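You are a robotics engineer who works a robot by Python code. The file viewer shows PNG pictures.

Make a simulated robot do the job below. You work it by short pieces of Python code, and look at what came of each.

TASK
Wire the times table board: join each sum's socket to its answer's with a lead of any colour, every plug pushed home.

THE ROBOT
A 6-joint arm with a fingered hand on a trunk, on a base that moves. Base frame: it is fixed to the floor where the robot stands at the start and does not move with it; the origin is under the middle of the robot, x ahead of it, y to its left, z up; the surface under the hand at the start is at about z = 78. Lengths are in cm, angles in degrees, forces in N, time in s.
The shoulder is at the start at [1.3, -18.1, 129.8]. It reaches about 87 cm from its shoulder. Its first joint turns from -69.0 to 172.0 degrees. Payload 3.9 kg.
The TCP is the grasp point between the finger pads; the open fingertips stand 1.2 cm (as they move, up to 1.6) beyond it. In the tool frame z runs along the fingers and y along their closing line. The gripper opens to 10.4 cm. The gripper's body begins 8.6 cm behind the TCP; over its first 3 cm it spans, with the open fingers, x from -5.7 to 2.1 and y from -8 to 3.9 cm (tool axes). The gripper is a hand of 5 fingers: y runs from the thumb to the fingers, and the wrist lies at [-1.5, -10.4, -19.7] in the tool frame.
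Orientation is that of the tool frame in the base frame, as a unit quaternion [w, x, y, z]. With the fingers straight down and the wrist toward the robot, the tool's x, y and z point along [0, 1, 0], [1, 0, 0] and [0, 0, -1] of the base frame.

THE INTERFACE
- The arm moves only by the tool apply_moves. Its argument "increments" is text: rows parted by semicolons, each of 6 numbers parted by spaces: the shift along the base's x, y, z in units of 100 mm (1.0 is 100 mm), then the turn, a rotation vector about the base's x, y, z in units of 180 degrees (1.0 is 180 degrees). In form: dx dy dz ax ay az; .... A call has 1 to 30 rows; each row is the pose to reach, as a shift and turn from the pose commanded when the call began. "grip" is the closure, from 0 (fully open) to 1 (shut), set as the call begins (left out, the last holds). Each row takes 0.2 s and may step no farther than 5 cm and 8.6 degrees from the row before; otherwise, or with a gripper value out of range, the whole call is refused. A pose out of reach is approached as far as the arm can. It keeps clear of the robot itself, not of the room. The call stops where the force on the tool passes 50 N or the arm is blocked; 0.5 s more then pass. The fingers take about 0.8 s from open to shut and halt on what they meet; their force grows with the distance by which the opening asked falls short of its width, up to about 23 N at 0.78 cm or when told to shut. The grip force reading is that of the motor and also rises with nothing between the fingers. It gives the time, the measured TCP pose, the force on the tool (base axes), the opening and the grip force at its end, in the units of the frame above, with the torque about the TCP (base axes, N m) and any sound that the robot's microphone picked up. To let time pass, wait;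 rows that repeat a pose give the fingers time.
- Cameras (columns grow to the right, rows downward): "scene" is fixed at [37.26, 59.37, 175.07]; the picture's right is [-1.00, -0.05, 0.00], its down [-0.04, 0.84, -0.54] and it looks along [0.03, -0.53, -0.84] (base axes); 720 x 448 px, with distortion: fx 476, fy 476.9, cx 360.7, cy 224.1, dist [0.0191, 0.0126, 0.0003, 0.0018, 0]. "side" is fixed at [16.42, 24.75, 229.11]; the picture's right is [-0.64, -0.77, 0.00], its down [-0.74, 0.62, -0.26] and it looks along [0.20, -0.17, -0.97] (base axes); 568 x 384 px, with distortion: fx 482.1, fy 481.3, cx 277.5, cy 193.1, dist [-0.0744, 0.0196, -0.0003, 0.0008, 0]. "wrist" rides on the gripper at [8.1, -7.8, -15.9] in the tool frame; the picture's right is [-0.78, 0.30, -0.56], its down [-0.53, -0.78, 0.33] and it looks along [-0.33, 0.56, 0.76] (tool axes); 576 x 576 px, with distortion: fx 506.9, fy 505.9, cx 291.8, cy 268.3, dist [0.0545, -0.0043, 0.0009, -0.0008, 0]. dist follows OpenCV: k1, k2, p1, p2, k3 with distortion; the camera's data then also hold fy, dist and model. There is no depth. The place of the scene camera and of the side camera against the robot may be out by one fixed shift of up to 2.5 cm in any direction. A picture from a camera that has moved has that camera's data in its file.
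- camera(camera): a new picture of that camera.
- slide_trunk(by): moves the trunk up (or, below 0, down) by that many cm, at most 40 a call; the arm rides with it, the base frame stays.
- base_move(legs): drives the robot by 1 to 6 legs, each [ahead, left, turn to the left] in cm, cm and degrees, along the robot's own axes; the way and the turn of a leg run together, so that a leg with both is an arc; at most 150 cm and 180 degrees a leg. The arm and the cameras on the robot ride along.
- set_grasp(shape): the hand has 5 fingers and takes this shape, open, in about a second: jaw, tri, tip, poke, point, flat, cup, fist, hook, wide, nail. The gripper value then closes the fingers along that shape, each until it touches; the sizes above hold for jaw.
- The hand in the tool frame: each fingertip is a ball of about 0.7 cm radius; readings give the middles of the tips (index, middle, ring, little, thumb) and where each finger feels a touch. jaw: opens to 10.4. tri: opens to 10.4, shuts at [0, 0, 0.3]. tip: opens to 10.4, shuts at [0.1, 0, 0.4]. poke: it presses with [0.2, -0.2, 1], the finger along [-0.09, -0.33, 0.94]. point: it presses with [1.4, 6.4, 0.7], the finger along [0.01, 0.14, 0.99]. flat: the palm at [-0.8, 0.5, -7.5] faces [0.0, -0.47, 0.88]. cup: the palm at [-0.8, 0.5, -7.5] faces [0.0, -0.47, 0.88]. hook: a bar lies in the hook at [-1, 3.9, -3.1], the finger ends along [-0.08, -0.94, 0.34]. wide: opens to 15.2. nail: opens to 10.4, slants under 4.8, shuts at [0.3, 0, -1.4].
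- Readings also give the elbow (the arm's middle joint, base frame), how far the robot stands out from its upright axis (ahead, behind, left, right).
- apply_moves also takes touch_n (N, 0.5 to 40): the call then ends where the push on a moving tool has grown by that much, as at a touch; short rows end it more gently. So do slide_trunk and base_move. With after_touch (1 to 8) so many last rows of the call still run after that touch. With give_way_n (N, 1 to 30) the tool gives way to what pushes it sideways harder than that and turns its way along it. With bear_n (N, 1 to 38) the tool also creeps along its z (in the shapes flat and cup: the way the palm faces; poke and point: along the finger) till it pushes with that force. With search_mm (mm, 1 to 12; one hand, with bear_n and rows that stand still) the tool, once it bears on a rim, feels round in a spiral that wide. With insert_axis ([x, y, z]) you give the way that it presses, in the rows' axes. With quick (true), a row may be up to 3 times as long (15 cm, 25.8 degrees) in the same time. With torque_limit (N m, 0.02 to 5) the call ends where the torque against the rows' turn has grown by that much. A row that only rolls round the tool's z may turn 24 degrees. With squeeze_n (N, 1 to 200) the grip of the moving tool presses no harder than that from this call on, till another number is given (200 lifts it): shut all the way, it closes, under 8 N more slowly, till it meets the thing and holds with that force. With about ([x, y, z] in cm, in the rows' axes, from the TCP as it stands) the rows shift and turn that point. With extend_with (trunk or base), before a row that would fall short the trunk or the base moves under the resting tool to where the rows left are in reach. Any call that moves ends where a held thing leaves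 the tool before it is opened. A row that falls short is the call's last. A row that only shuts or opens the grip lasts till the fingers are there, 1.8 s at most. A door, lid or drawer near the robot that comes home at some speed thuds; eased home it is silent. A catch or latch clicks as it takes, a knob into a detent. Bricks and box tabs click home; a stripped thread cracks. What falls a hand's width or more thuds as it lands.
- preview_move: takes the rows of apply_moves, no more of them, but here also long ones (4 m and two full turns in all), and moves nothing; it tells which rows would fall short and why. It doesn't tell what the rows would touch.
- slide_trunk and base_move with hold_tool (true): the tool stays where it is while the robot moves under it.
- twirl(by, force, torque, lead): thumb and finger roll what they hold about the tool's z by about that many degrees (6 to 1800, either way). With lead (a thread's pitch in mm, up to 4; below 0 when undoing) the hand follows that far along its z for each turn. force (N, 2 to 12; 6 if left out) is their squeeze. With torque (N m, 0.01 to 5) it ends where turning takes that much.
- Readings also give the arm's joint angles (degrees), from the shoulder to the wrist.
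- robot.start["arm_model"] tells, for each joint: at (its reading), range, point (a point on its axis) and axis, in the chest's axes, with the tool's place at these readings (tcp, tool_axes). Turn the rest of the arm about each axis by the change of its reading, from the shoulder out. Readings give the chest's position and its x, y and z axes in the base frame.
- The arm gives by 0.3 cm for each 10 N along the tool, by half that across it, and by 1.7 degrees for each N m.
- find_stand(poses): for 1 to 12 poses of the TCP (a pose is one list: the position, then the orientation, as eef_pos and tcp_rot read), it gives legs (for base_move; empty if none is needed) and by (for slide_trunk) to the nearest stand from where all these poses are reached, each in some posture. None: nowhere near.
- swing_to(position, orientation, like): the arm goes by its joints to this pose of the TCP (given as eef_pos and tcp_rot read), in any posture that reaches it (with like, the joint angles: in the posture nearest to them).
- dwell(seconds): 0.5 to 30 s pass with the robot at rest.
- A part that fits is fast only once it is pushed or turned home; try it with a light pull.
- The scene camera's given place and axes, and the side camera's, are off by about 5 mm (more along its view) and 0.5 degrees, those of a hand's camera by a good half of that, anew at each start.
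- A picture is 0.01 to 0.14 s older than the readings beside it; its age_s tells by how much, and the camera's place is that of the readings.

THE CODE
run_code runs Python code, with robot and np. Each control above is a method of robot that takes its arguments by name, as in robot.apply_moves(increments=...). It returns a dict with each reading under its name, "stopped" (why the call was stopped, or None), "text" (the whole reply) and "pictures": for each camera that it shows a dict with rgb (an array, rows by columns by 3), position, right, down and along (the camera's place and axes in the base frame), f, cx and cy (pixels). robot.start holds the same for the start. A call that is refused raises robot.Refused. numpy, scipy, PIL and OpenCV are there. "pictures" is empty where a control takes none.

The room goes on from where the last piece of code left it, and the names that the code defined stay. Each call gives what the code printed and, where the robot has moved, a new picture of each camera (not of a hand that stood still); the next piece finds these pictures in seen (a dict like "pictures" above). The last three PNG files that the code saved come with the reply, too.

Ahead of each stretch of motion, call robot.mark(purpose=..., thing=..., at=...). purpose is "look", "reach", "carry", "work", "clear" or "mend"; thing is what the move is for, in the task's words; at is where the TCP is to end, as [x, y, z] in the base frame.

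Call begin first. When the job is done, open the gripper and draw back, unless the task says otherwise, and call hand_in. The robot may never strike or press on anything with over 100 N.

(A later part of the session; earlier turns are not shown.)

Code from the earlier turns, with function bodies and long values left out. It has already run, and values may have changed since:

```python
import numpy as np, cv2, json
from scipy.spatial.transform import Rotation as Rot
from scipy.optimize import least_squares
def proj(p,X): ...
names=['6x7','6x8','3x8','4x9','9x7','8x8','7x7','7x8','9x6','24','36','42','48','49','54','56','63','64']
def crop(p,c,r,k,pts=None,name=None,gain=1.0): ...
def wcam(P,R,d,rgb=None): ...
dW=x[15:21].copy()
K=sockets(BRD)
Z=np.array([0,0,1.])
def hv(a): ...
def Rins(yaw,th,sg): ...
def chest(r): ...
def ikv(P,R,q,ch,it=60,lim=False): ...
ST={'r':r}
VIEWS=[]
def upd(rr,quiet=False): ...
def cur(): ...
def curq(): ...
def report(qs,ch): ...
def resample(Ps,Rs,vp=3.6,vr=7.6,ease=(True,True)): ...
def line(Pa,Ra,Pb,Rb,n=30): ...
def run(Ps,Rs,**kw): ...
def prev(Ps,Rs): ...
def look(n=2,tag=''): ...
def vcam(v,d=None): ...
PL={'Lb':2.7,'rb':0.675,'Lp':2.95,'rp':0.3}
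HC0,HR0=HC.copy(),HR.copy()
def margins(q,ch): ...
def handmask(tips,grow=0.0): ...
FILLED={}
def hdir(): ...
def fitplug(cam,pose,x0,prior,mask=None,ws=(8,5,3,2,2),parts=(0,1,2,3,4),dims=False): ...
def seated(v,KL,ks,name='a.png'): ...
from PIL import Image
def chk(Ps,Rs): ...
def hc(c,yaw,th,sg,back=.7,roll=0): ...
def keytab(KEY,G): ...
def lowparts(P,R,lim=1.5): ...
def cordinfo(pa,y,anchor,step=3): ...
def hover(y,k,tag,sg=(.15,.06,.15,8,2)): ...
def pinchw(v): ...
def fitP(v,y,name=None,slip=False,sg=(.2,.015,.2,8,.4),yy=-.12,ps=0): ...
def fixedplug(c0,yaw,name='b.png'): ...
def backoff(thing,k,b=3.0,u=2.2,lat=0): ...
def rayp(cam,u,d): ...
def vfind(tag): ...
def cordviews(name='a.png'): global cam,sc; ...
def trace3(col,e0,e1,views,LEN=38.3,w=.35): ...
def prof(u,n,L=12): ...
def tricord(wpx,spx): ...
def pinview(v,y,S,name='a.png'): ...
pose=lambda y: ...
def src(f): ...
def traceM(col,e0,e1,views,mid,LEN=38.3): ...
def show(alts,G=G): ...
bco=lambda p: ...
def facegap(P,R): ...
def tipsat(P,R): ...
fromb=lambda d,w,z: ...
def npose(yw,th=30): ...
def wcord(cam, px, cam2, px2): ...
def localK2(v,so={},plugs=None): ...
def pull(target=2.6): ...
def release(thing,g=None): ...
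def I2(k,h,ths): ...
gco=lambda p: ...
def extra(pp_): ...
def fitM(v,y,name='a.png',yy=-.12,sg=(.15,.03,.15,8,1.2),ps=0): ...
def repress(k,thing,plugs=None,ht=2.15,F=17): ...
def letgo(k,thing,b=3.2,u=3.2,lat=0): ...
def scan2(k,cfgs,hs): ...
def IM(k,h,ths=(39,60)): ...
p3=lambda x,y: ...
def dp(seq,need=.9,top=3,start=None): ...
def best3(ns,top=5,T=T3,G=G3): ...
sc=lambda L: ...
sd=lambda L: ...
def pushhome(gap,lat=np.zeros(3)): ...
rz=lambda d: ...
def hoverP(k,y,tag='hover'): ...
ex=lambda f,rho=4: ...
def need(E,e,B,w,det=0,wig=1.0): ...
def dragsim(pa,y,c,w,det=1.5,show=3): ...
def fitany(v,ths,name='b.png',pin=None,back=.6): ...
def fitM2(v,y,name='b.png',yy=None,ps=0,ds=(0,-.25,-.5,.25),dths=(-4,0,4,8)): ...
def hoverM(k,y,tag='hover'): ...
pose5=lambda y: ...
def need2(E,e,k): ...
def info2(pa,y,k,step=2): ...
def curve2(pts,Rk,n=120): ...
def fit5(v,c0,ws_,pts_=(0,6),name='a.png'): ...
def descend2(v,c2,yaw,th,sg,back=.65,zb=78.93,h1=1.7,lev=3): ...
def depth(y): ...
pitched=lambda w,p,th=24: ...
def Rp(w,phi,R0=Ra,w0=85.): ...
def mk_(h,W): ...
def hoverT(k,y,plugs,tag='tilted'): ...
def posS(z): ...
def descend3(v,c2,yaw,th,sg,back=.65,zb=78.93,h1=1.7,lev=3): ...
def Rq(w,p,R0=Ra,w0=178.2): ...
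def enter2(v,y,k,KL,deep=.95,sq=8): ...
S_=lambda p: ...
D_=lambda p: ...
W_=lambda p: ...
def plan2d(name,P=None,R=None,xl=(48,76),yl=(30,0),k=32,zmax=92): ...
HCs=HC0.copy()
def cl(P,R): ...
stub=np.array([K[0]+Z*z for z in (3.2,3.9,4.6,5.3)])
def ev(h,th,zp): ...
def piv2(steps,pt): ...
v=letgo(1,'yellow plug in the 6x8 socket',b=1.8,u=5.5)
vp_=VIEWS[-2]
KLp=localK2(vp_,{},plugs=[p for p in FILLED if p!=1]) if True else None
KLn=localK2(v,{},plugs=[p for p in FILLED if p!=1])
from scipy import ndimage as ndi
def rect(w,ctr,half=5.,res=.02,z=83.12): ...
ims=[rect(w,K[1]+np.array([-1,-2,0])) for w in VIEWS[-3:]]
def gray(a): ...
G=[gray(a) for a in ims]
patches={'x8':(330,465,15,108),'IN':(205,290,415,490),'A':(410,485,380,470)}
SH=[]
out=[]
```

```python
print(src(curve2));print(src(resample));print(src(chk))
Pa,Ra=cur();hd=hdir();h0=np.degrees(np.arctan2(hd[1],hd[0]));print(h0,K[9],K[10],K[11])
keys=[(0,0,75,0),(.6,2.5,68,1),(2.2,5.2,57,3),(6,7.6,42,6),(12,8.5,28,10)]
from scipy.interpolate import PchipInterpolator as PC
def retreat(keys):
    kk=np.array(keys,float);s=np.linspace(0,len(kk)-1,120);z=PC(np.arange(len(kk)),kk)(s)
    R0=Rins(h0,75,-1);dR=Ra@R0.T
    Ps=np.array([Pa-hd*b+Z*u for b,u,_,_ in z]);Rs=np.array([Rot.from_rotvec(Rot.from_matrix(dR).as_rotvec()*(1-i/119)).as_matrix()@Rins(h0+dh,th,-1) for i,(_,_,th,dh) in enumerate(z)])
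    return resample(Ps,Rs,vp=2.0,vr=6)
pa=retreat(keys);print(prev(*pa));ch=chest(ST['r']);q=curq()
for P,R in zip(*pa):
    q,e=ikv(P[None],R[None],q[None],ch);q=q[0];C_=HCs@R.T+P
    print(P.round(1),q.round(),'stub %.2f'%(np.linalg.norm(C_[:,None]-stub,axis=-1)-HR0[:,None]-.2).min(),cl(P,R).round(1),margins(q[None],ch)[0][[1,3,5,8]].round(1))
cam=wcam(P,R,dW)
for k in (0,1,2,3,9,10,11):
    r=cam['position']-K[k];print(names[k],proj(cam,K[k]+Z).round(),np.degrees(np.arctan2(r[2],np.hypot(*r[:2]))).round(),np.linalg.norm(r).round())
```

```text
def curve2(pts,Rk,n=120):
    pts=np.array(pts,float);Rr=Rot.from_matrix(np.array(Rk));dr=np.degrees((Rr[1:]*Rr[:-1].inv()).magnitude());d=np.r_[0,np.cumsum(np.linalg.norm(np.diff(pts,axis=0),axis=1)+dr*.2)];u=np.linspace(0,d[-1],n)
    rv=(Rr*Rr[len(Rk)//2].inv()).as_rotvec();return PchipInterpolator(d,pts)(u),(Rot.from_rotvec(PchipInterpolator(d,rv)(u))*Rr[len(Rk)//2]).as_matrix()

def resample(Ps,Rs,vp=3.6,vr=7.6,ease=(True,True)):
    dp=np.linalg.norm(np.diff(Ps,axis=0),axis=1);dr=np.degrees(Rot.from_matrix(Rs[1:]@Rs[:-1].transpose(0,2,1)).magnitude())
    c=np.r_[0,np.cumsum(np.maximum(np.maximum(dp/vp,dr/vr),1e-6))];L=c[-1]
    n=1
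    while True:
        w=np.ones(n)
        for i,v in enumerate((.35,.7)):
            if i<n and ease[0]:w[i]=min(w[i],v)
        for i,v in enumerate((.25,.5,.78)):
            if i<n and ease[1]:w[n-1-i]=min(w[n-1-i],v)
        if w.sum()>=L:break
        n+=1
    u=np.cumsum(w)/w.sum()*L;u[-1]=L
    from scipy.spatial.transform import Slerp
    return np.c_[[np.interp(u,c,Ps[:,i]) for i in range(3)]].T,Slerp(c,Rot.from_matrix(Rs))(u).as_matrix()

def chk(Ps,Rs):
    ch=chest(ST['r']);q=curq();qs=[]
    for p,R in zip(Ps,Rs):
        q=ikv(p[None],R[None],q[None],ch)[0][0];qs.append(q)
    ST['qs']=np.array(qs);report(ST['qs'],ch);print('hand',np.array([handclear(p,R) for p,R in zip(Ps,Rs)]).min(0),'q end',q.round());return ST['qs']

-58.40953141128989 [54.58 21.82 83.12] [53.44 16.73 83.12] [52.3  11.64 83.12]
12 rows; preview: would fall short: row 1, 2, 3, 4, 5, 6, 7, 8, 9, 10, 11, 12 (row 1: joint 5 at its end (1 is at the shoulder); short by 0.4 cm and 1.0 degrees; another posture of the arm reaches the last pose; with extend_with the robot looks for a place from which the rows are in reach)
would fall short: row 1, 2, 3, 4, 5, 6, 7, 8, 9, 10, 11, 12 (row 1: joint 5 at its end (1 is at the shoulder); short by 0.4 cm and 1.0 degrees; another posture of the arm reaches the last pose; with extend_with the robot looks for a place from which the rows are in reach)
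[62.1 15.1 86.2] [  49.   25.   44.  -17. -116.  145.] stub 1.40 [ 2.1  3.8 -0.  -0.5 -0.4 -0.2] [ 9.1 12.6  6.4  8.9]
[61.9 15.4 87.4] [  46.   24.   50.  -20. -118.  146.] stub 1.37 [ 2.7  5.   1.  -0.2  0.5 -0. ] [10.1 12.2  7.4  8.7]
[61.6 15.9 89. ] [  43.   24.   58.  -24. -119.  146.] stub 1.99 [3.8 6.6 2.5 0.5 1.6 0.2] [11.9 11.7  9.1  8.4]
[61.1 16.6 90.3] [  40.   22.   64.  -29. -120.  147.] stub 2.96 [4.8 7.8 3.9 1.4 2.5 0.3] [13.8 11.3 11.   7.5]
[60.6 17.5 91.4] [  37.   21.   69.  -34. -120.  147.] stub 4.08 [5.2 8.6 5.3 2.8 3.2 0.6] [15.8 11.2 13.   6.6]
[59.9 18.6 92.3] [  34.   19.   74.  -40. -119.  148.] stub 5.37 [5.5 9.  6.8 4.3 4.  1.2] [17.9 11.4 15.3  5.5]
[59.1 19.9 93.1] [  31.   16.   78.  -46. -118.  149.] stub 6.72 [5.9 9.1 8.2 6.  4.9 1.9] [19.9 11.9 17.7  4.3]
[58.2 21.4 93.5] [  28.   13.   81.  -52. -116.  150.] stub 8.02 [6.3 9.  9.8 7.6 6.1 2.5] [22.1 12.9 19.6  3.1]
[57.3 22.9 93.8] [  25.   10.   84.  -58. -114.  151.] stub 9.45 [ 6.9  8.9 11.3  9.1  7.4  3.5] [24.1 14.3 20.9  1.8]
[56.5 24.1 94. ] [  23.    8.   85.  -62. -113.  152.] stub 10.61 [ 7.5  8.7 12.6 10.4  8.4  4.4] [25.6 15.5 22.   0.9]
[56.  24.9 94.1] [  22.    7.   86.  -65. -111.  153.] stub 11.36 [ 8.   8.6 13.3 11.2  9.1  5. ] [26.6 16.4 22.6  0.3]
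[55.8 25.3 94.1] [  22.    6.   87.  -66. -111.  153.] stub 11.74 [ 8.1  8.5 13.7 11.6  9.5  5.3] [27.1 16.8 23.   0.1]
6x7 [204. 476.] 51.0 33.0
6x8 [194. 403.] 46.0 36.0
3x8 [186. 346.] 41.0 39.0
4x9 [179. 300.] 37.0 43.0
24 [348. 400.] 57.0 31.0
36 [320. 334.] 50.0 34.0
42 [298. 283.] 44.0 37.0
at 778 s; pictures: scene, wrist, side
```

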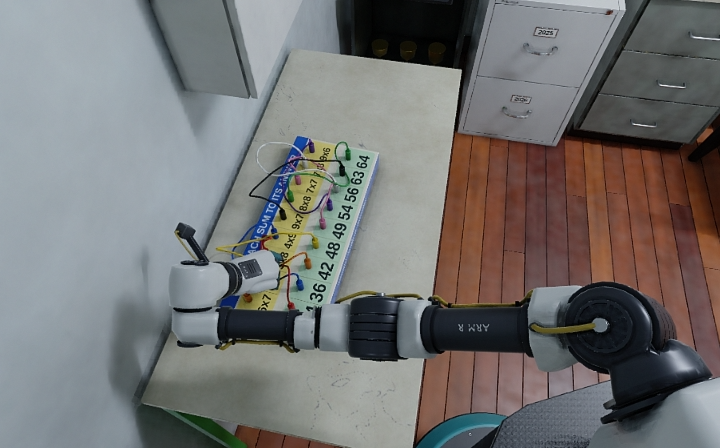

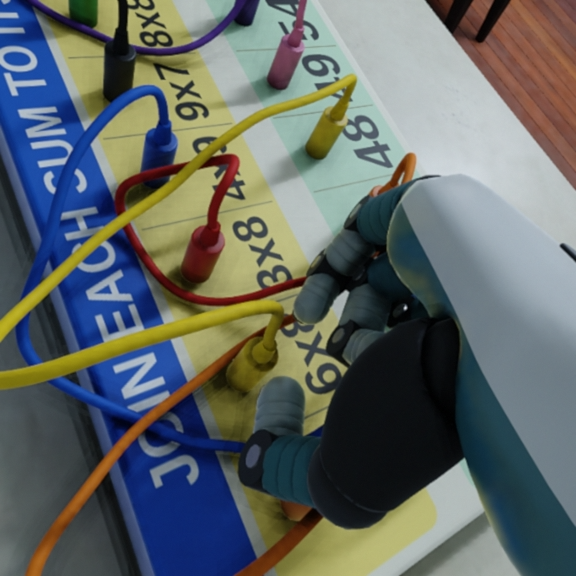

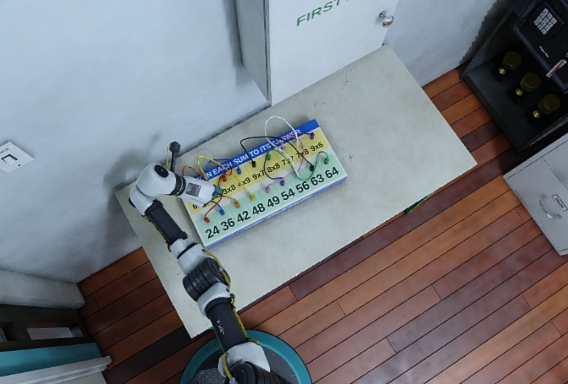

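```python
import copy
print(type(ch),ch if not isinstance(ch,np.ndarray) else ch.round(2))
def shifted(ch,dz):
    c=copy.deepcopy(ch);c=list(c);c[0]=np.array(c[0])+Z*dz;return tuple(c)
for dz,Pe,he,te in ((8,(57,25.5,93.5),-52,26),(8,(58,26,93),-56,24),(8,(59,25,93),-60,26),(8,(58.5,27,92.5),-60,22)):
    c2=shifted(ch,dz);P0_=Pa+Z*dz;Re=Rins(he,te,-1)
    Ps,Rs=resample(*line(P0_,Ra,np.array(Pe,float),Re),vp=2.4,vr=6.5);q=curq();qs=[]
    for P,R in zip(Ps,Rs):
        q,e=ikv(P[None],R[None],q[None],c2);q=q[0];qs.append(q)
    qs=np.array(qs);print(Pe,he,te,'q end',q.round(),'j5 min',qs[:,4].min().round(),'j6 max',qs[:,5].max().round());report(qs,c2);print('  ',np.array([cl(P,R) for P,R in zip(Ps,Rs)]).min(0))
    cam=wcam(P,R,dW)
    for k in (0,1,9):
        r=cam['position']-K[k];print('  ',names[k],proj(cam,K[k]+Z).round(),np.degrees(np.arctan2(r[2],np.hypot(*r[:2]))).round(),np.linalg.norm(r).round(),end='')
    print()
```

```text
<class 'tuple'> (array([  0.81,  53.75, 121.5 ]), array([[ 0.95, -0.31,  0.05],
       [ 0.31,  0.95,  0.01],
       [-0.05,  0.  ,  1.  ]]))
(57, 25.5, 93.5) -52 26 q end [  23.    4.   68.  -64. -106.  173.] j5 min -117.0 j6 max 173.0
arm-table 12.1, arm-wall 9.4, arm-cab 30.5, arm-board 16.8, hand-table 12.8, hand-wall 6.8, hand-cab 25.8, hand-board 8.2, self -0.3, plugs 3.2, joint -1.9, -j6 106.5, elbow 45.1, det 27.6
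   [6.79 7.75 6.48 3.96 5.36 2.72]
   6x7 [219. 469.] 50.0 32.0   6x8 [204. 399.] 45.0 36.0   24 [360. 381.] 55.0 30.0
(58, 26, 93) -56 24 q end [  27.    4.   59.  -64. -108.  179.] j5 min -116.0 j6 max 179.0
arm-table 11.4, arm-wall 9.3, arm-cab 30.6, arm-board 17.0, hand-table 12.1, hand-wall 6.7, hand-cab 25.9, hand-board 7.9, self 0.3, plugs 3.2, joint -7.1, -j6 108.0, elbow 44.6, det 27.5
   [6.63 7.04 6.48 3.83 5.35 2.86]
   6x7 [229. 460.] 49.0 32.0   6x8 [208. 395.] 43.0 35.0   24 [364. 361.] 52.0 30.0
(59, 25, 93) -60 26 q end [  32.    5.   53.  -60. -110.  181.] j5 min -116.0 j6 max 181.0
arm-table 12.0, arm-wall 9.3, arm-cab 30.6, arm-board 17.2, hand-table 12.3, hand-wall 6.7, hand-cab 25.9, hand-board 7.9, self 1.6, plugs 3.3, joint -9.0, -j6 109.9, elbow 44.3, det 27.4
   [6.66 7.25 6.49 3.76 5.43 2.93]
   6x7 [241. 465.] 52.0 31.0   6x8 [213. 400.] 46.0 34.0   24 [376. 357.] 54.0 30.0
(58.5, 27, 92.5) -60 22 q end [  32.    3.   49.  -64. -110.  186.] j5 min -116.0 j6 max 186.0
arm-table 11.1, arm-wall 9.3, arm-cab 30.6, arm-board 17.3, hand-table 11.4, hand-wall 6.7, hand-cab 25.9, hand-board 8.0, self 0.8, plugs 3.2, joint -14.1, -j6 109.9, elbow 44.3, det 27.4
   [6.67 6.34 6.48 3.71 5.37 2.89]
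   6x7 [226. 453.] 46.0 32.0   6x8 [203. 393.] 41.0 36.0   24 [353. 345.] 49.0 31.0
at 778 s; pictures: none, as the robot has not moved
```

```python
res=[]
for dz in (7,8,10):
  c2=shifted(ch,dz);P0_=Pa+Z*dz
  for x_ in (57,59,61,63):
    for y_ in (20,23,26):
      for he in (-50,-43,-36):
        for te in (22,28):
          Pe=np.array([x_,y_,93.2]);Re=Rins(he,te,-1);Ps,Rs=resample(*line(P0_,Ra,Pe,Re),vp=3,vr=8)
          qs=ikv(Ps,Rs,np.linspace(curq(),[25,8,65,-60,-106,168],len(Ps)),c2)[0];m=margins(qs,c2).min(0)
          if qs[:,4].min()<-116.2 or qs[:,5].max()>170 or m[8]<1.5 or m[5]<3:continue
          cam=wcam(Pe,Re,dW);r=cam['position']-K[1];el=np.arctan2(r[2],np.hypot(*r[:2]))
          res.append((np.cos(el)/np.linalg.norm(r)*100,dz,x_,y_,he,te,np.degrees(el).round(),np.linalg.norm(r).round(),proj(cam,K[1]+Z).round(),proj(cam,K[0]+Z).round(),qs[-1].round(),m[[5,8]].round(1)))
res.sort(key=lambda a:-a[0])
for r in res[:14]:print(r)
```

```text
(np.float64(2.0826621794374516), 7, 57, 20, -36, 22, np.float64(48.0), np.float64(32.0), array([260., 426.]), array([261., 519.]), array([  8.,  13.,  84., -60., -92., 167.]), array([7. , 1.6]))
(np.float64(2.0826621794374516), 8, 57, 20, -36, 22, np.float64(48.0), np.float64(32.0), array([260., 426.]), array([261., 519.]), array([  8.,  12.,  82., -60., -91., 169.]), array([7. , 1.5]))
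(np.float64(2.0721955837135067), 7, 59, 20, -36, 22, np.float64(49.0), np.float64(32.0), array([289., 409.]), array([293., 500.]), array([ 12.,  13.,  79., -60., -90., 168.]), array([6.9, 1.7]))
(np.float64(2.0721955837135067), 8, 59, 20, -36, 22, np.float64(49.0), np.float64(32.0), array([289., 409.]), array([293., 500.]), array([ 12.,  13.,  78., -60., -90., 170.]), array([6.9, 1.6]))
(np.float64(2.0600952907984955), 7, 61, 20, -36, 22, np.float64(50.0), np.float64(31.0), array([317., 392.]), array([326., 481.]), array([ 16.,  13.,  75., -60., -89., 169.]), array([6.8, 1.9]))
(np.float64(2.0484699898684138), 7, 63, 20, -36, 22, np.float64(51.0), np.float64(31.0), array([346., 374.]), array([360., 461.]), array([ 19.,  13.,  69., -60., -88., 170.]), array([6.7, 2.1]))
(np.float64(1.968684363269261), 7, 63, 23, -43, 28, np.float64(49.0), np.float64(33.0), array([300., 342.]), array([318., 414.]), array([ 27.,   9.,  64., -59., -96., 167.]), array([6.7, 1.6]))
(np.float64(1.968684363269261), 8, 63, 23, -43, 28, np.float64(49.0), np.float64(33.0), array([300., 342.]), array([318., 414.]), array([ 27.,   9.,  62., -59., -95., 169.]), array([6.7, 1.5]))
(np.float64(1.950781083491291), 7, 57, 20, -36, 28, np.float64(51.0), np.float64(32.0), array([241., 419.]), array([240., 512.]), array([ 10.,  13.,  86., -55., -95., 161.]), array([7.1, 1.9]))
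(np.float64(1.950781083491291), 8, 57, 20, -36, 28, np.float64(51.0), np.float64(32.0), array([241., 419.]), array([240., 512.]), array([  9.,  13.,  85., -55., -94., 162.]), array([7.1, 1.7]))
(np.float64(1.950781083491291), 10, 57, 20, -36, 28, np.float64(51.0), np.float64(32.0), array([241., 419.]), array([240., 512.]), array([  9.,  12.,  81., -55., -92., 165.]), array([7.1, 1.5]))
(np.float64(1.943699153366182), 7, 57, 20, -43, 28, np.float64(51.0), np.float64(32.0), array([234., 434.]), array([243., 528.]), array([  14.,   12.,   81.,  -56., -100.,  164.]), array([7. , 1.6]))
(np.float64(1.9317453625574594), 7, 59, 20, -36, 28, np.float64(52.0), np.float64(32.0), array([270., 403.]), array([274., 494.]), array([ 13.,  13.,  82., -55., -93., 161.]), array([6.9, 2. ]))
(np.float64(1.9317453625574594), 8, 59, 20, -36, 28, np.float64(52.0), np.float64(32.0), array([270., 403.]), array([274., 494.]), array([ 13.,  13.,  80., -55., -92., 163.]), array([6.9, 1.9]))
at 778 s; pictures: none, as the robot has not moved
```

```python
robot.mark(purpose='clear',thing='yellow plug in the 6x8 socket',at=[57,22.5,93.2])
upd(robot.slide_trunk(by=7.5))
Pa,Ra=cur();Pe=np.array([57,22.5,93.2]);Re=Rins(-47,26,-1)
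pa=resample(*line(Pa,Ra,Pe,Re),vp=3,vr=7.5);qs=chk(*pa);print(qs.round());pv=prev(*pa)
print(np.array([cl(P,R) for P,R in zip(*pa)]).min(0))
if 'every row' in pv:
    rr=run(*pa);v=look(6,'retreat')
```

```text
t 779.6 stop None P [62.04, 15.08, 92.69] F [0.1, 0.0, 0.2] T [0.01, 0.0, 0.01] w 2.34 0.0 q [  50.   24.   37.  -18. -112.  146.]
    stops so far : 1
arm-table 11.0, arm-wall 9.5, arm-cab 30.5, arm-board 15.6, hand-table 12.5, hand-wall 6.9, hand-cab 26.1, hand-board 7.4, self 0.3, plugs 2.3, joint 1.1, -j6 101.2, elbow 39.8, det 25.9
hand [12.47  6.93  7.45  5.51  1.37] q end [  17.    8.   71.  -61. -101.  170.]
[[  48.   23.   40.  -18. -112.  147.]
 [  43.   22.   48.  -21. -114.  149.]
 [  37.   20.   57.  -25. -114.  151.]
 [  32.   18.   63.  -31. -113.  154.]
 [  28.   16.   67.  -37. -111.  156.]
 [  25.   13.   70.  -44. -108.  159.]
 [  21.   11.   71.  -51. -106.  163.]
 [  19.    9.   72.  -56. -103.  166.]
 [  18.    8.   72.  -60. -102.  169.]
 [  17.    8.   71.  -61. -101.  170.]]
10 rows; preview: every row is in reach
[5.51 7.45 5.64 3.32 4.47 1.67]
t 782.9 stop None P [57.11, 22.45, 93.47] F [-0.9, -0.9, 0.3] T [-0.03, -0.01, 0.0] w 2.34 0.1 q [  18.    8.   72.  -62. -102.  169.]
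    joints allow a turn about the tool's z of : [0.0, -330.0]
    stops so far : 1
at 783 s; pictures: scene, wrist, side
```

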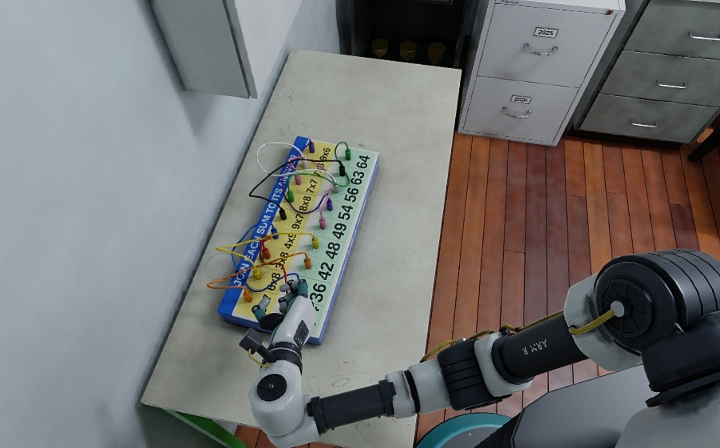

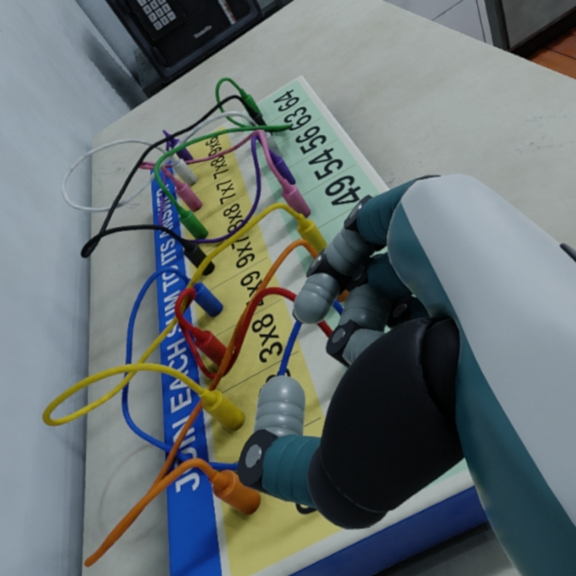

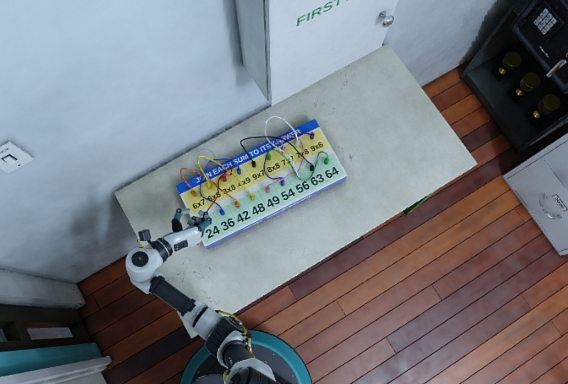

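```python
KL=localK2(v,{},plugs=[p for p in FILLED if p not in (0,1)]);seated(v,KL,[0,1,2],'a.png')
va=VIEWS[-2];ctr=K[1]+np.array([-1,0,0])
A=rect(va,ctr,half=9,res=.02);B=rect(v,ctr,half=9,res=.02)
Image.fromarray(np.clip(np.hstack([A,B])*1.3,0,255).astype(np.uint8)).save('b.png')
```

```text
9x6 [ 0.6 -0.6] (48, 0.55, 30.9); 54 [ 0.1 -0.8] (48, 0.27, 35.3); 7x7 [ 0.3 -1.1] (52, 0.27, 39.1); 49 [ 0.2 -0.4] (46, 0.29, 31.5); 56 [ 0.3 -1.2] (43, 0.51, 25.8); 7x8 [ 0.3 -1.5] (47, 0.3, 31.5); 63 [0.4 0.4] (41, 0.49, 24.1); 64 [2.2 2.3] (45, 0.59, 25.3); 8x8 [ 1. -0.] (50, 0.52, 30.0); 9x7 [ 0.  -1.1] (46, 0.49, 29.8); 48 [ 0.1 -0.4] (38, 0.38, 25.8); 4x9 [ 0.  -1.5] (47, 0.29, 36.3); 3x8 [ 1.  -0.5] (45, 0.27, 32.0); 
corr [-0.03 -0.06 -0.01  0.   -0.06 -0.09] res [[-0.1, 0.1], [0.4, 0.3], [0.2, 0.5], [0.1, -0.2], [0.2, 0.8], [0.3, 0.9], [0.1, -0.9], [-1.6, -2.7], [-0.6, -0.7], [0.4, 0.4], [0.2, -0.2], [0.3, 0.6], [-0.8, -0.5]]
6x7 gap [-0.02 -0.02 -0.01] (40, 0.46, 26.8)
6x8 gap [-0.01 -0.04 -0.01] (52, 0.33, 34.9)
3x8 gap [ 0.01 -0.01 -0.  ] (48, 0.46, 32.8)
at 783 s; pictures: a.png, b.png
```

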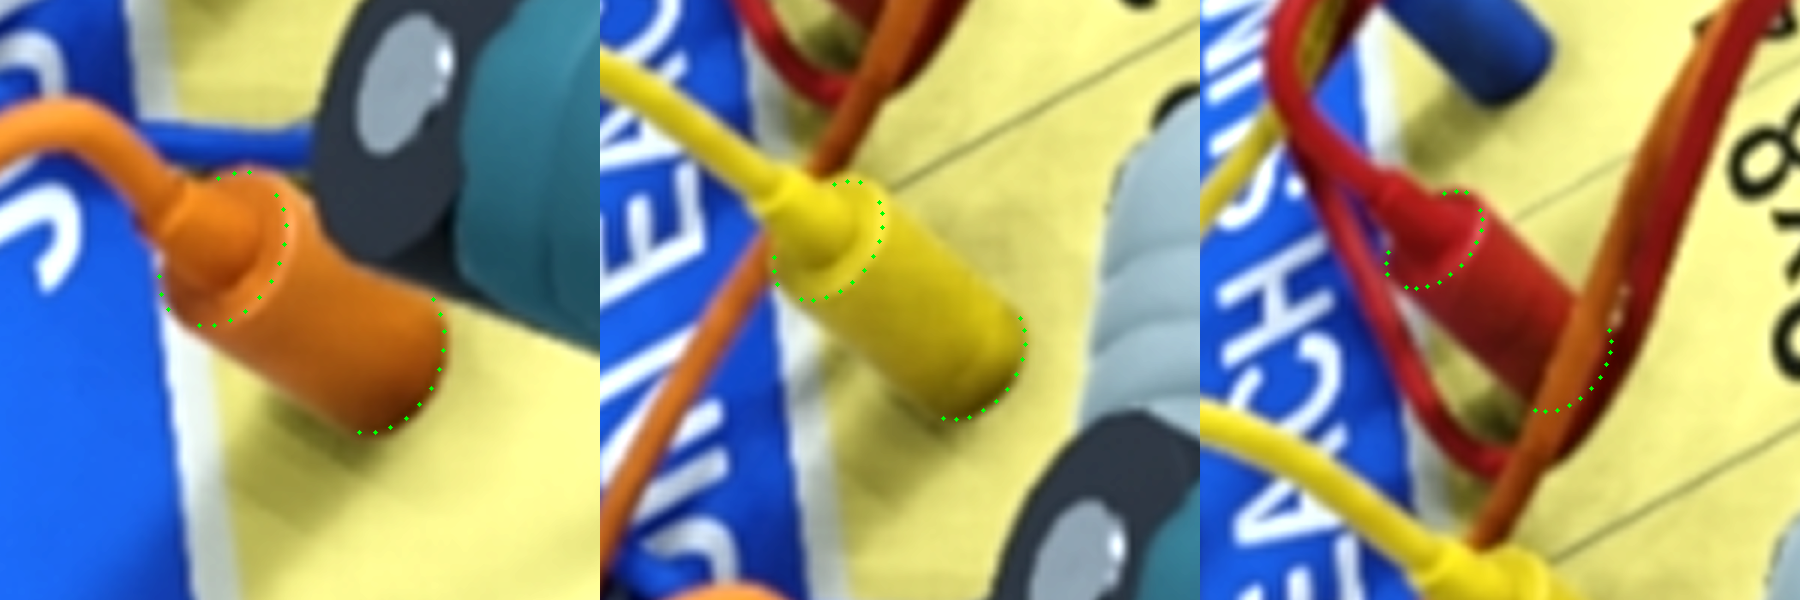

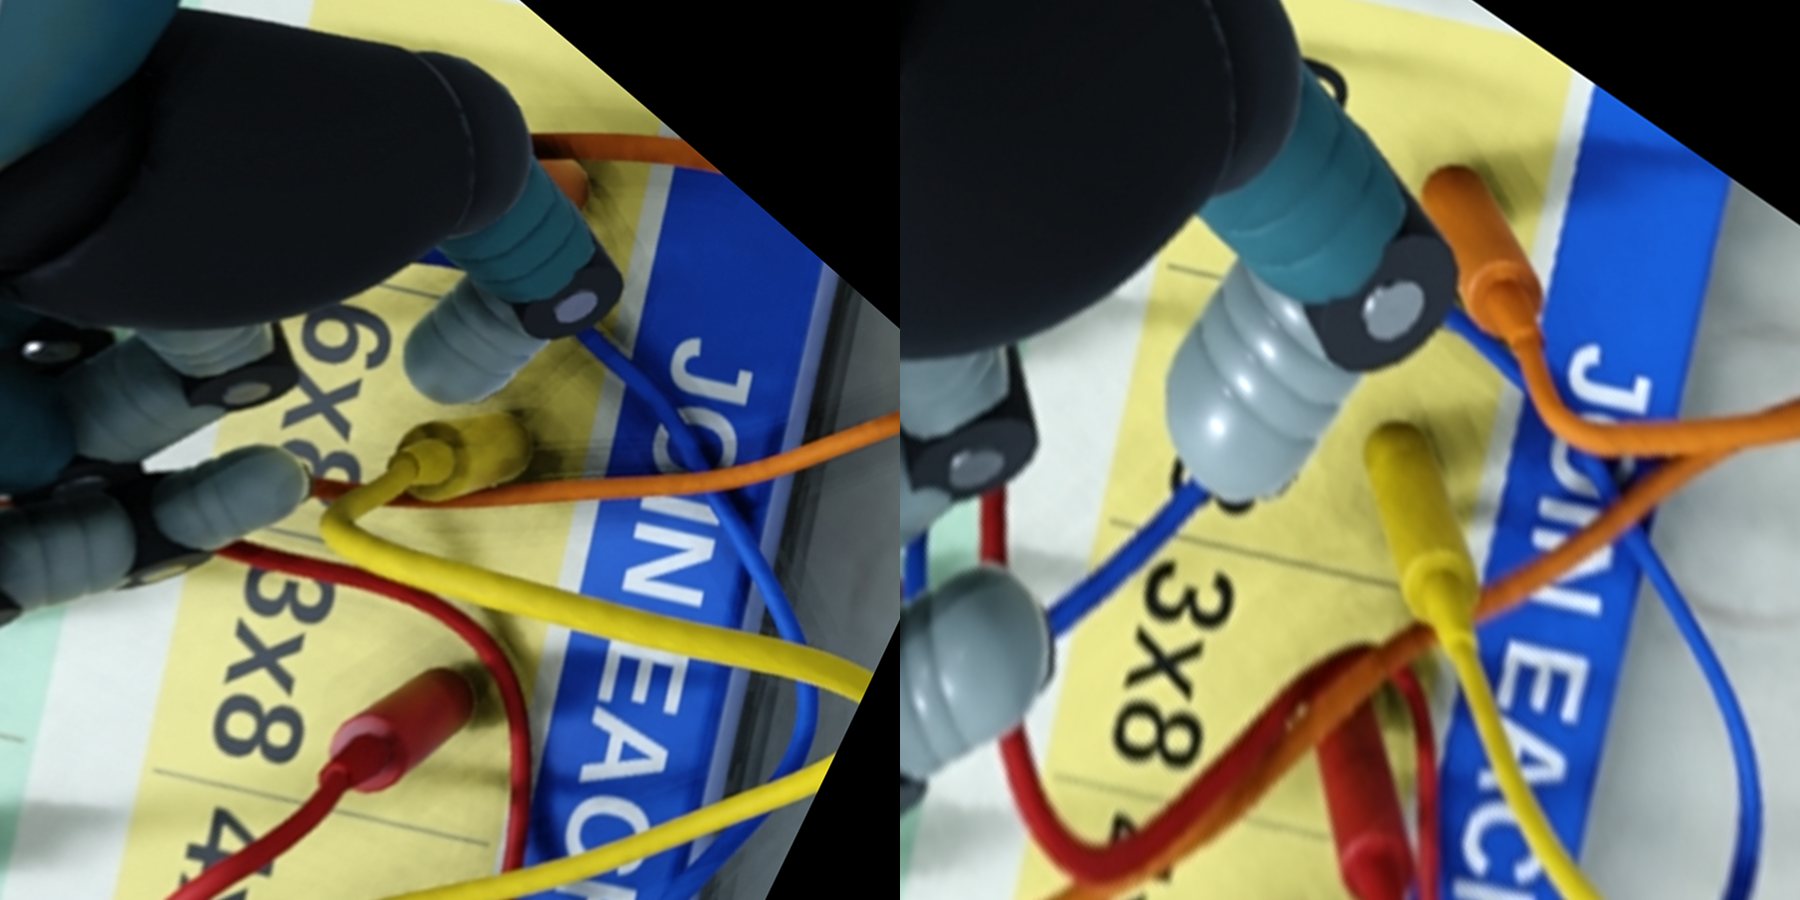

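```python
import io,contextlib
def gaps(w):
    with contextlib.redirect_stdout(io.StringIO()):KLw=localK2(w,{},plugs=list(FILLED))
    cam=vcam(w);mk=handmask(w['tips'],.1);out={}
    for k in range(18):
        u=proj(cam,K[k]+Z*1.35)
        if not((u>25).all() and (u<550).all()) or (K[k]-cam['position'])@cam['along']<5 or (mk[0]|mk[1])[int(u[1]),int(u[0])]:continue
        pose=lambda y:(KLw[k]+np.array([y[1],y[2],PL['Lb']/2+y[0]]),-Z)
        try:y_,qq=max((fitplug(cam,pose,x0,lambda y:np.r_[y[0]/.5,y[1:]/.03],mk[0]|mk[1],(4,3,2,2),parts=(0,2,3)) for x0 in([0,0,0],[.25,0,0])),key=lambda a:a[1][2])
        except Exception:continue
        if qq[2]>24 and qq[1]<.56:out[k]=y_[0]
    return out
GA=[(w['tag'],gaps(w)) for w in VIEWS[-9:]]
print([t for t,_ in GA])
for k in range(18):print('%4s'%names[k],' '.join('%5.2f'%g[k] if k in g else '    .' for _,g in GA))
ch=chest(ST['r']);Pa,Ra=cur();mk=handmask(v['tips'],.3);mk=mk[0]|mk[1];res=[]
for x_ in (42,45,48):
  for y_ in (10,14,18,22):
    for z_ in (99,103):
      for he in (-50,-35,-20,-5):
        for te in (30,42):
          Pe=np.array([x_,y_,z_],float);Re=Rins(he,te,-1);cam=wcam(Pe,Re,dW);U=proj(cam,K[[9,10,11]]+Z*.6)
          if (U<30).any() or (U>545).any() or any(mk[int(u[1]),int(u[0])] for u in U):continue
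          Ps,Rs=resample(*line(Pa,Ra,Pe,Re),vp=4,vr=8);qs=[];q=curq()
          for P,R in zip(Ps,Rs):q=ikv(P[None],R[None],q[None],ch)[0][0];qs.append(q)
          qs=np.array(qs);m=margins(qs,ch).min(0);r=cam['position']-K[9];el=np.arctan2(r[2],np.hypot(*r[:2]))
          res.append((np.cos(el)/np.linalg.norm(r)*100,x_,y_,z_,he,te,int(np.degrees(el)),U.round().tolist(),qs[-1].round(),m[[5,8,10]].round(1)))
res=[r for r in res if r[-1][1]>-.5 and r[-1][2]>0];res.sort(key=lambda a:-a[0])
for r in res[:12]:print(r)
```

```text
['yellow2 carried', 'hover 6x8', 'hover 6x8', 'hover 6x8', '6x8 pivot', '6x8 pivot2', '6x8 pushed', 'after 6x8', 'retreat']
 6x7     .  0.06 -0.02     .     .     .     .     . -0.01
 6x8     .     .     .     .     .     .     .  0.08 -0.00
 3x8     .     .  0.39 -0.03  0.02  0.03  0.03  0.02  0.01
 4x9     .     . -0.05 -0.03 -0.02 -0.04 -0.04 -0.04  0.07
 9x7  0.10 -0.05 -0.04 -0.04 -0.02  0.01  0.00  0.01  0.06
 8x8 -0.06  0.00 -0.03 -0.06     .     .     .     .  0.08
 7x7  0.00 -0.05  0.17  0.19  0.01     .     .     .  0.06
 7x8 -0.02     . -0.13     .     .     .     .     .  0.11
 9x6 -0.04  0.18 -0.01     .     .     .     .     . -0.02
  24     .     .     .     .     .     .     .     .     .
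  36     .     .     .     .     .     .     .     .     .
  42     .     .     .     .     .     .     .     .     .
  48     .     .  0.01 -0.01 -0.01  0.02  0.02  0.01 -0.01
  49     . -0.00 -0.01 -0.01 -0.00 -0.00  0.00  0.01 -0.00
  54     . -0.01 -0.01 -0.03  0.01     .     .     .  0.07
  56  0.01 -0.03  0.01  0.00     .     .     .     . -0.06
  63     . -0.08  0.02 -0.03     .     .     .     .     .
  64 -0.01  0.19     .     .     .     .     .     .  0.23
(np.float64(1.5397764596005985), 42, 22, 99, -5, 30, 52, [[210.0, 472.0], [244.0, 403.0], [274.0, 344.0]], array([-37.,  25., 132., -46., -82., 155.]), array([22.5,  0.2,  5.4]))
(np.float64(1.5117913625617898), 42, 22, 99, -20, 30, 54, [[198.0, 524.0], [220.0, 444.0], [239.0, 378.0]], array([-23.,  12., 127., -55., -92., 148.]), array([22.7,  0.1,  5.4]))
(np.float64(1.3555703808330684), 42, 22, 99, -5, 42, 58, [[155.0, 449.0], [194.0, 382.0], [229.0, 324.0]], array([-31.,  28., 137., -34., -95., 142.]), array([22.3,  0.3,  5.7]))
(np.float64(1.306374486592681), 42, 22, 99, -20, 42, 60, [[140.0, 501.0], [167.0, 421.0], [189.0, 355.0]], array([ -18.,   15.,  130.,  -45., -104.,  136.]), array([22.7,  0.2,  6.3]))
(np.float64(1.2634915512646534), 45, 22, 99, -5, 42, 61, [[194.0, 455.0], [232.0, 386.0], [264.0, 327.0]], array([-25.,  29., 133., -32., -95., 140.]), array([22.2,  0.3,  5.6]))
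(np.float64(1.207771323377044), 45, 22, 99, -20, 42, 63, [[185.0, 496.0], [208.0, 416.0], [227.0, 350.0]], array([ -12.,   16.,  126.,  -43., -104.,  135.]), array([22.4,  0.3,  6.2]))
(np.float64(1.1429064702047105), 42, 22, 103, -5, 42, 61, [[176.0, 468.0], [212.0, 404.0], [242.0, 349.0]], array([ -30.,   36.,  144.,  -28., -104.,  143.]), array([22.3,  0.3,  0.5]))
(np.float64(1.1310314848513594), 45, 22, 99, -35, 42, 65, [[185.0, 540.0], [190.0, 452.0], [194.0, 381.0]], array([  -3.,   12.,  117.,  -51., -114.,  138.]), array([22.6,  0.3,  1.2]))
(np.float64(1.1002260072731003), 42, 18, 103, -5, 42, 62, [[155.0, 527.0], [195.0, 455.0], [229.0, 393.0]], array([ -44.,   56.,  143.,  -19., -106.,  167.]), array([22.3,  0.4,  0.8]))
(np.float64(1.0960046735026403), 48, 22, 99, -20, 42, 66, [[231.0, 490.0], [250.0, 411.0], [265.0, 344.0]], array([  -7.,   17.,  121.,  -42., -104.,  134.]), array([22.2,  0.3,  6.1]))
(np.float64(1.0943366547396824), 42, 22, 103, -20, 42, 62, [[164.0, 517.0], [187.0, 442.0], [206.0, 379.0]], array([ -13.,   18.,  135.,  -44., -111.,  130.]), array([22.7,  0.3,  3.8]))
(np.float64(1.0532733305554487), 45, 22, 103, -5, 42, 64, [[213.0, 474.0], [247.0, 409.0], [276.0, 353.0]], array([ -23.,   35.,  139.,  -26., -104.,  140.]), array([22.2,  0.3,  4.9]))
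at 783 s; pictures: none, as the robot has not moved
```

```python
print(len(VIEWS));rowsG=[]
i0=[i for i,w in enumerate(VIEWS) if '64' in w['tag'] or '8x8' in w['tag']];print([(i,VIEWS[i]['tag']) for i in i0])
cand=[]
for i in range(i0[-1],len(VIEWS)):
    w=VIEWS[i];cam=vcam(w);u=proj(cam,K[17]+Z*1.35);mk=handmask(w['tips'],.1)
    if (u>25).all() and (u<550).all() and (K[17]-cam['position'])@cam['along']>5 and not (mk[0]|mk[1])[int(u[1]),int(u[0])]:
        r=cam['position']-K[17];cand.append((i,w['tag'],int(np.linalg.norm(r)),int(np.degrees(np.arctan2(r[2],np.hypot(*r[:2]))))))
print(cand)
sel=[c[0] for c in cand][-10:];ims=[]
for i in sel:
    w=VIEWS[i];cam=vcam(w);o,_=crop(cam,proj(cam,K[17]+Z*1.35),22,8,gain=1.5);o=cv2.resize(o,(352,352));cv2.putText(o,str(i),(5,20),0,.7,(255,0,0),2);ims.append(o)
while len(ims)<10:ims.append(ims[0]*0)
Image.fromarray(np.vstack([np.hstack(ims[:5]),np.hstack(ims[5:])])).save('a.png')
```

```text
229
[(107, 'after 64'), (108, '64 check'), (109, '64 regrip'), (111, '64 check2'), (123, 'after 8x8'), (125, 'after 8x8')]
[(125, 'after 8x8', 34, 39), (129, 'black R hover', 37, 36), (130, 'black R mouth', 36, 33), (131, 'black R pivot', 36, 33), (133, 'collar 9x7', 37, 34), (134, 'pressed 9x7 b', 36, 33), (135, 'after 9x7', 37, 35), (157, 'hover 4x9', 42, 29), (162, 'hover 4x9', 43, 30), (163, 'over 4x9', 42, 29), (196, 'hover 3x8', 50, 5), (197, 'red hover again', 50, 5), (198, 'tilted', 48, 4), (199, 'tilted', 48, 4), (200, 'righted', 50, 3), (202, 'after 3x8', 53, 9), (206, 'orange high', 62, 31), (220, 'yellow2 carried', 59, 36), (221, 'hover 6x8', 53, 26), (228, 'retreat', 61, 24)]
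at 783 s; pictures: a.png
```

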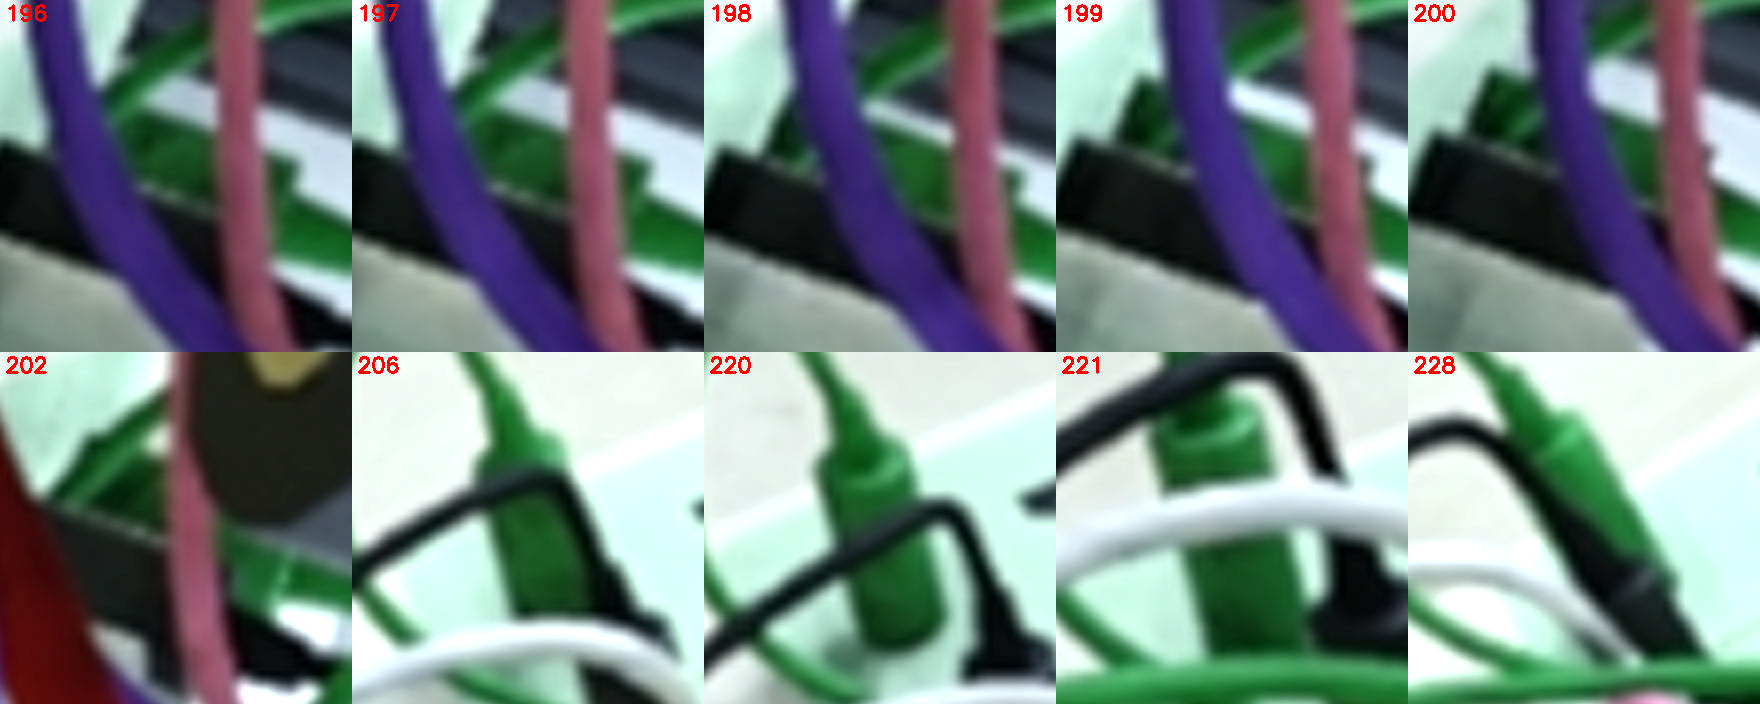

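```python
Pa,Ra=cur();Pe=np.array([42.5,22.5,100.]);Re=Rins(-14,30,-1)
Rm=Rot.from_rotvec(Rot.from_matrix(Re@Ra.T).as_rotvec()*.15).as_matrix()@Ra
pa=resample(*curve2([Pa,Pa+np.array([-2.2,-.6,3.2]),Pe],[Ra,Rm,Re]),vp=3.2,vr=7)
qs=chk(*pa);print(qs.round());pv=prev(*pa);print(np.array([cl(P,R) for P,R in zip(*pa)]).round(1))
print([margins(q[None],chest(ST['r']))[0][8].round(1) for q in qs])
```

```text
arm-table 12.3, arm-wall 26.9, arm-cab 45.8, arm-board 16.4, hand-table 13.7, hand-wall 21.9, hand-cab 33.4, hand-board 8.7, self 0.4, plugs 4.4, joint 5.2, -j6 88.5, elbow 75.7, det 11.0
hand [13.71 21.93  8.69  6.68  3.47] q end [-26.  14. 130. -52. -89. 146.]
[[  16.    8.   76.  -61. -102.  167.]
 [  13.    9.   84.  -60. -102.  162.]
 [   5.   10.   96.  -60. -100.  155.]
 [  -3.   11.  108.  -58.  -98.  150.]
 [ -11.   12.  118.  -56.  -95.  147.]
 [ -18.   13.  125.  -54.  -92.  146.]
 [ -23.   14.  129.  -53.  -90.  146.]
 [ -26.   14.  130.  -52.  -89.  146.]]
8 rows; preview: every row is in reach
[[ 6.7  8.7 11.   9.7  7.2  3.5]
 [ 8.5 10.5 11.9 11.4  8.5  5.2]
 [11.2 12.2 13.4 14.4 10.5  7.5]
 [13.4 13.4 14.9 17.5 12.5  9.8]
 [15.4 14.2 16.6 20.4 14.6 12.3]
 [17.  14.5 18.  22.7 16.2 14.2]
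 [18.  14.6 18.8 24.1 17.3 15.5]
 [18.5 14.7 19.3 24.7 17.8 16.1]]
[np.float64(0.4), np.float64(0.6), np.float64(0.7), np.float64(0.9), np.float64(1.3), np.float64(1.7), np.float64(2.1), np.float64(2.4)]
at 783 s; pictures: scene, wrist, side
```

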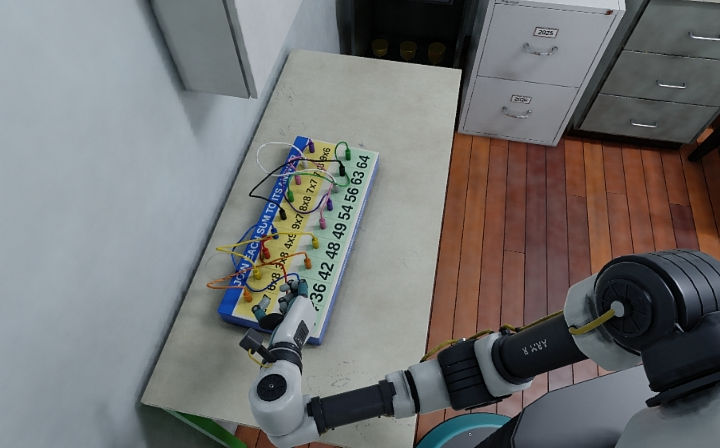

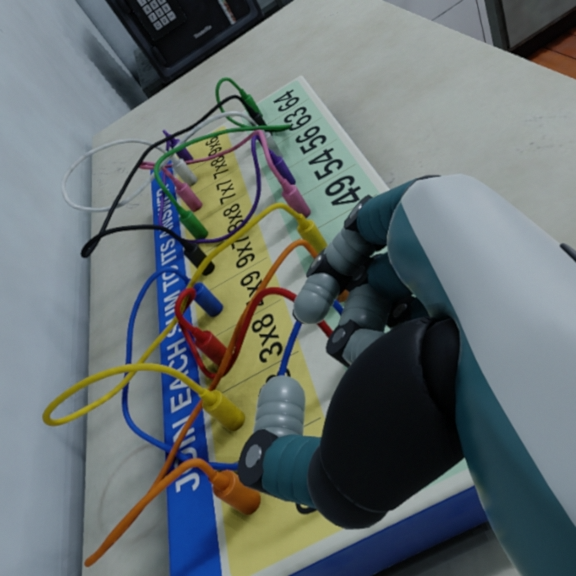

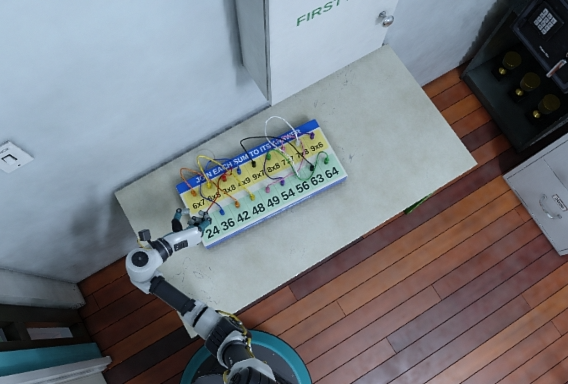

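```python
Pe=np.array([42.,23.,99.5]);Re=Rins(-7,30,-1)
Rm=Rot.from_rotvec(Rot.from_matrix(Re@Ra.T).as_rotvec()*.15).as_matrix()@Ra
pa=resample(*curve2([Pa,Pa+np.array([-2.2,-.6,3.2]),Pe],[Ra,Rm,Re]),vp=3.2,vr=7)
qs=chk(*pa);pv=prev(*pa)
if 'every row' in pv:
    robot.mark(purpose='clear',thing='times table board',at=Pe.tolist())
    rr=run(*pa,grip=0.0);v=look(6,'final')
    g=gaps(v);print({names[k]:round(float(x),2) for k,x in g.items()})
    KL=localK2(v,{},plugs=list(FILLED));seated(v,KL,[9,10,11],'a.png')
```

```text
arm-table 12.3, arm-wall 26.9, arm-cab 45.8, arm-board 16.4, hand-table 13.7, hand-wall 21.9, hand-cab 33.4, hand-board 8.7, self 0.4, plugs 4.4, joint 5.2, -j6 82.6, elbow 75.8, det 9.2
hand [13.68 21.92  8.66  6.64  3.44] q end [-33.  18. 133. -50. -83. 149.]
9 rows; preview: every row is in reach
t 785.9 stop None P [42.13, 22.94, 99.5] F [0.2, -0.4, 1.1] T [-0.02, -0.01, -0.01] w 10.41 0.0 q [-32.  17. 133. -51. -82. 148.]
    joints allow a turn about the tool's z of : [30.0, -90.0]
    stops so far : 1
{'6x7': -0.05, '6x8': -0.4, '3x8': -0.02, '4x9': 0.04, '9x7': 0.03, '8x8': -0.01, '7x7': 0.04, '7x8': -0.05, '24': -0.01, '36': 0.03, '42': 0.01, '48': -0.03, '56': 0.02, '63': -0.01, '64': -0.01}
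54 [-0.7  1. ] (32, 0.51, 21.7); 7x7 [-1.   0.4] (50, 0.26, 38.2); 56 [-1.4  0.7] (47, 0.19, 35.5); 7x8 [-0.9  1.1] (44, 0.53, 26.1); 63 [-1.4  0.9] (52, 0.49, 35.4); 64 [-1.3  0.9] (52, 0.52, 33.8); 8x8 [-0.9  0.9] (51, 0.27, 39.1); 48 [-0.9  0.7] (51, 0.46, 38.6); 42 [-1.   0.4] (52, 0.51, 35.7); 4x9 [-0.9  0.2] (46, 0.49, 34.7); 36 [-1.   0.1] (52, 0.5, 37.8); 24 [-0.8  0.2] (51, 0.5, 32.3); 3x8 [-0.4  0.4] (49, 0.44, 35.8); 6x7 [-0.   0.5] (49, 0.26, 37.2); 
corr [ 0.08 -0.05 -0.07  0.01 -0.01  0.09] res [[-0.4, -0.3], [0.1, 0.4], [0.3, 0.1], [-0.0, -0.3], [0.2, -0.1], [0.0, -0.0], [0.0, -0.2], [-0.1, -0.2], [0.1, 0.0], [0.2, 0.3], [0.2, 0.2], [0.1, -0.0], [-0.2, 0.1], [-0.5, -0.1]]
24 gap [-0.01  0.    0.  ] (51, 0.52, 33.5)
36 gap [ 0.03  0.   -0.  ] (52, 0.5, 38.3)
42 gap [0.01 0.01 0.  ] (52, 0.49, 36.8)
at 786 s; pictures: scene, wrist, side, a.png
```

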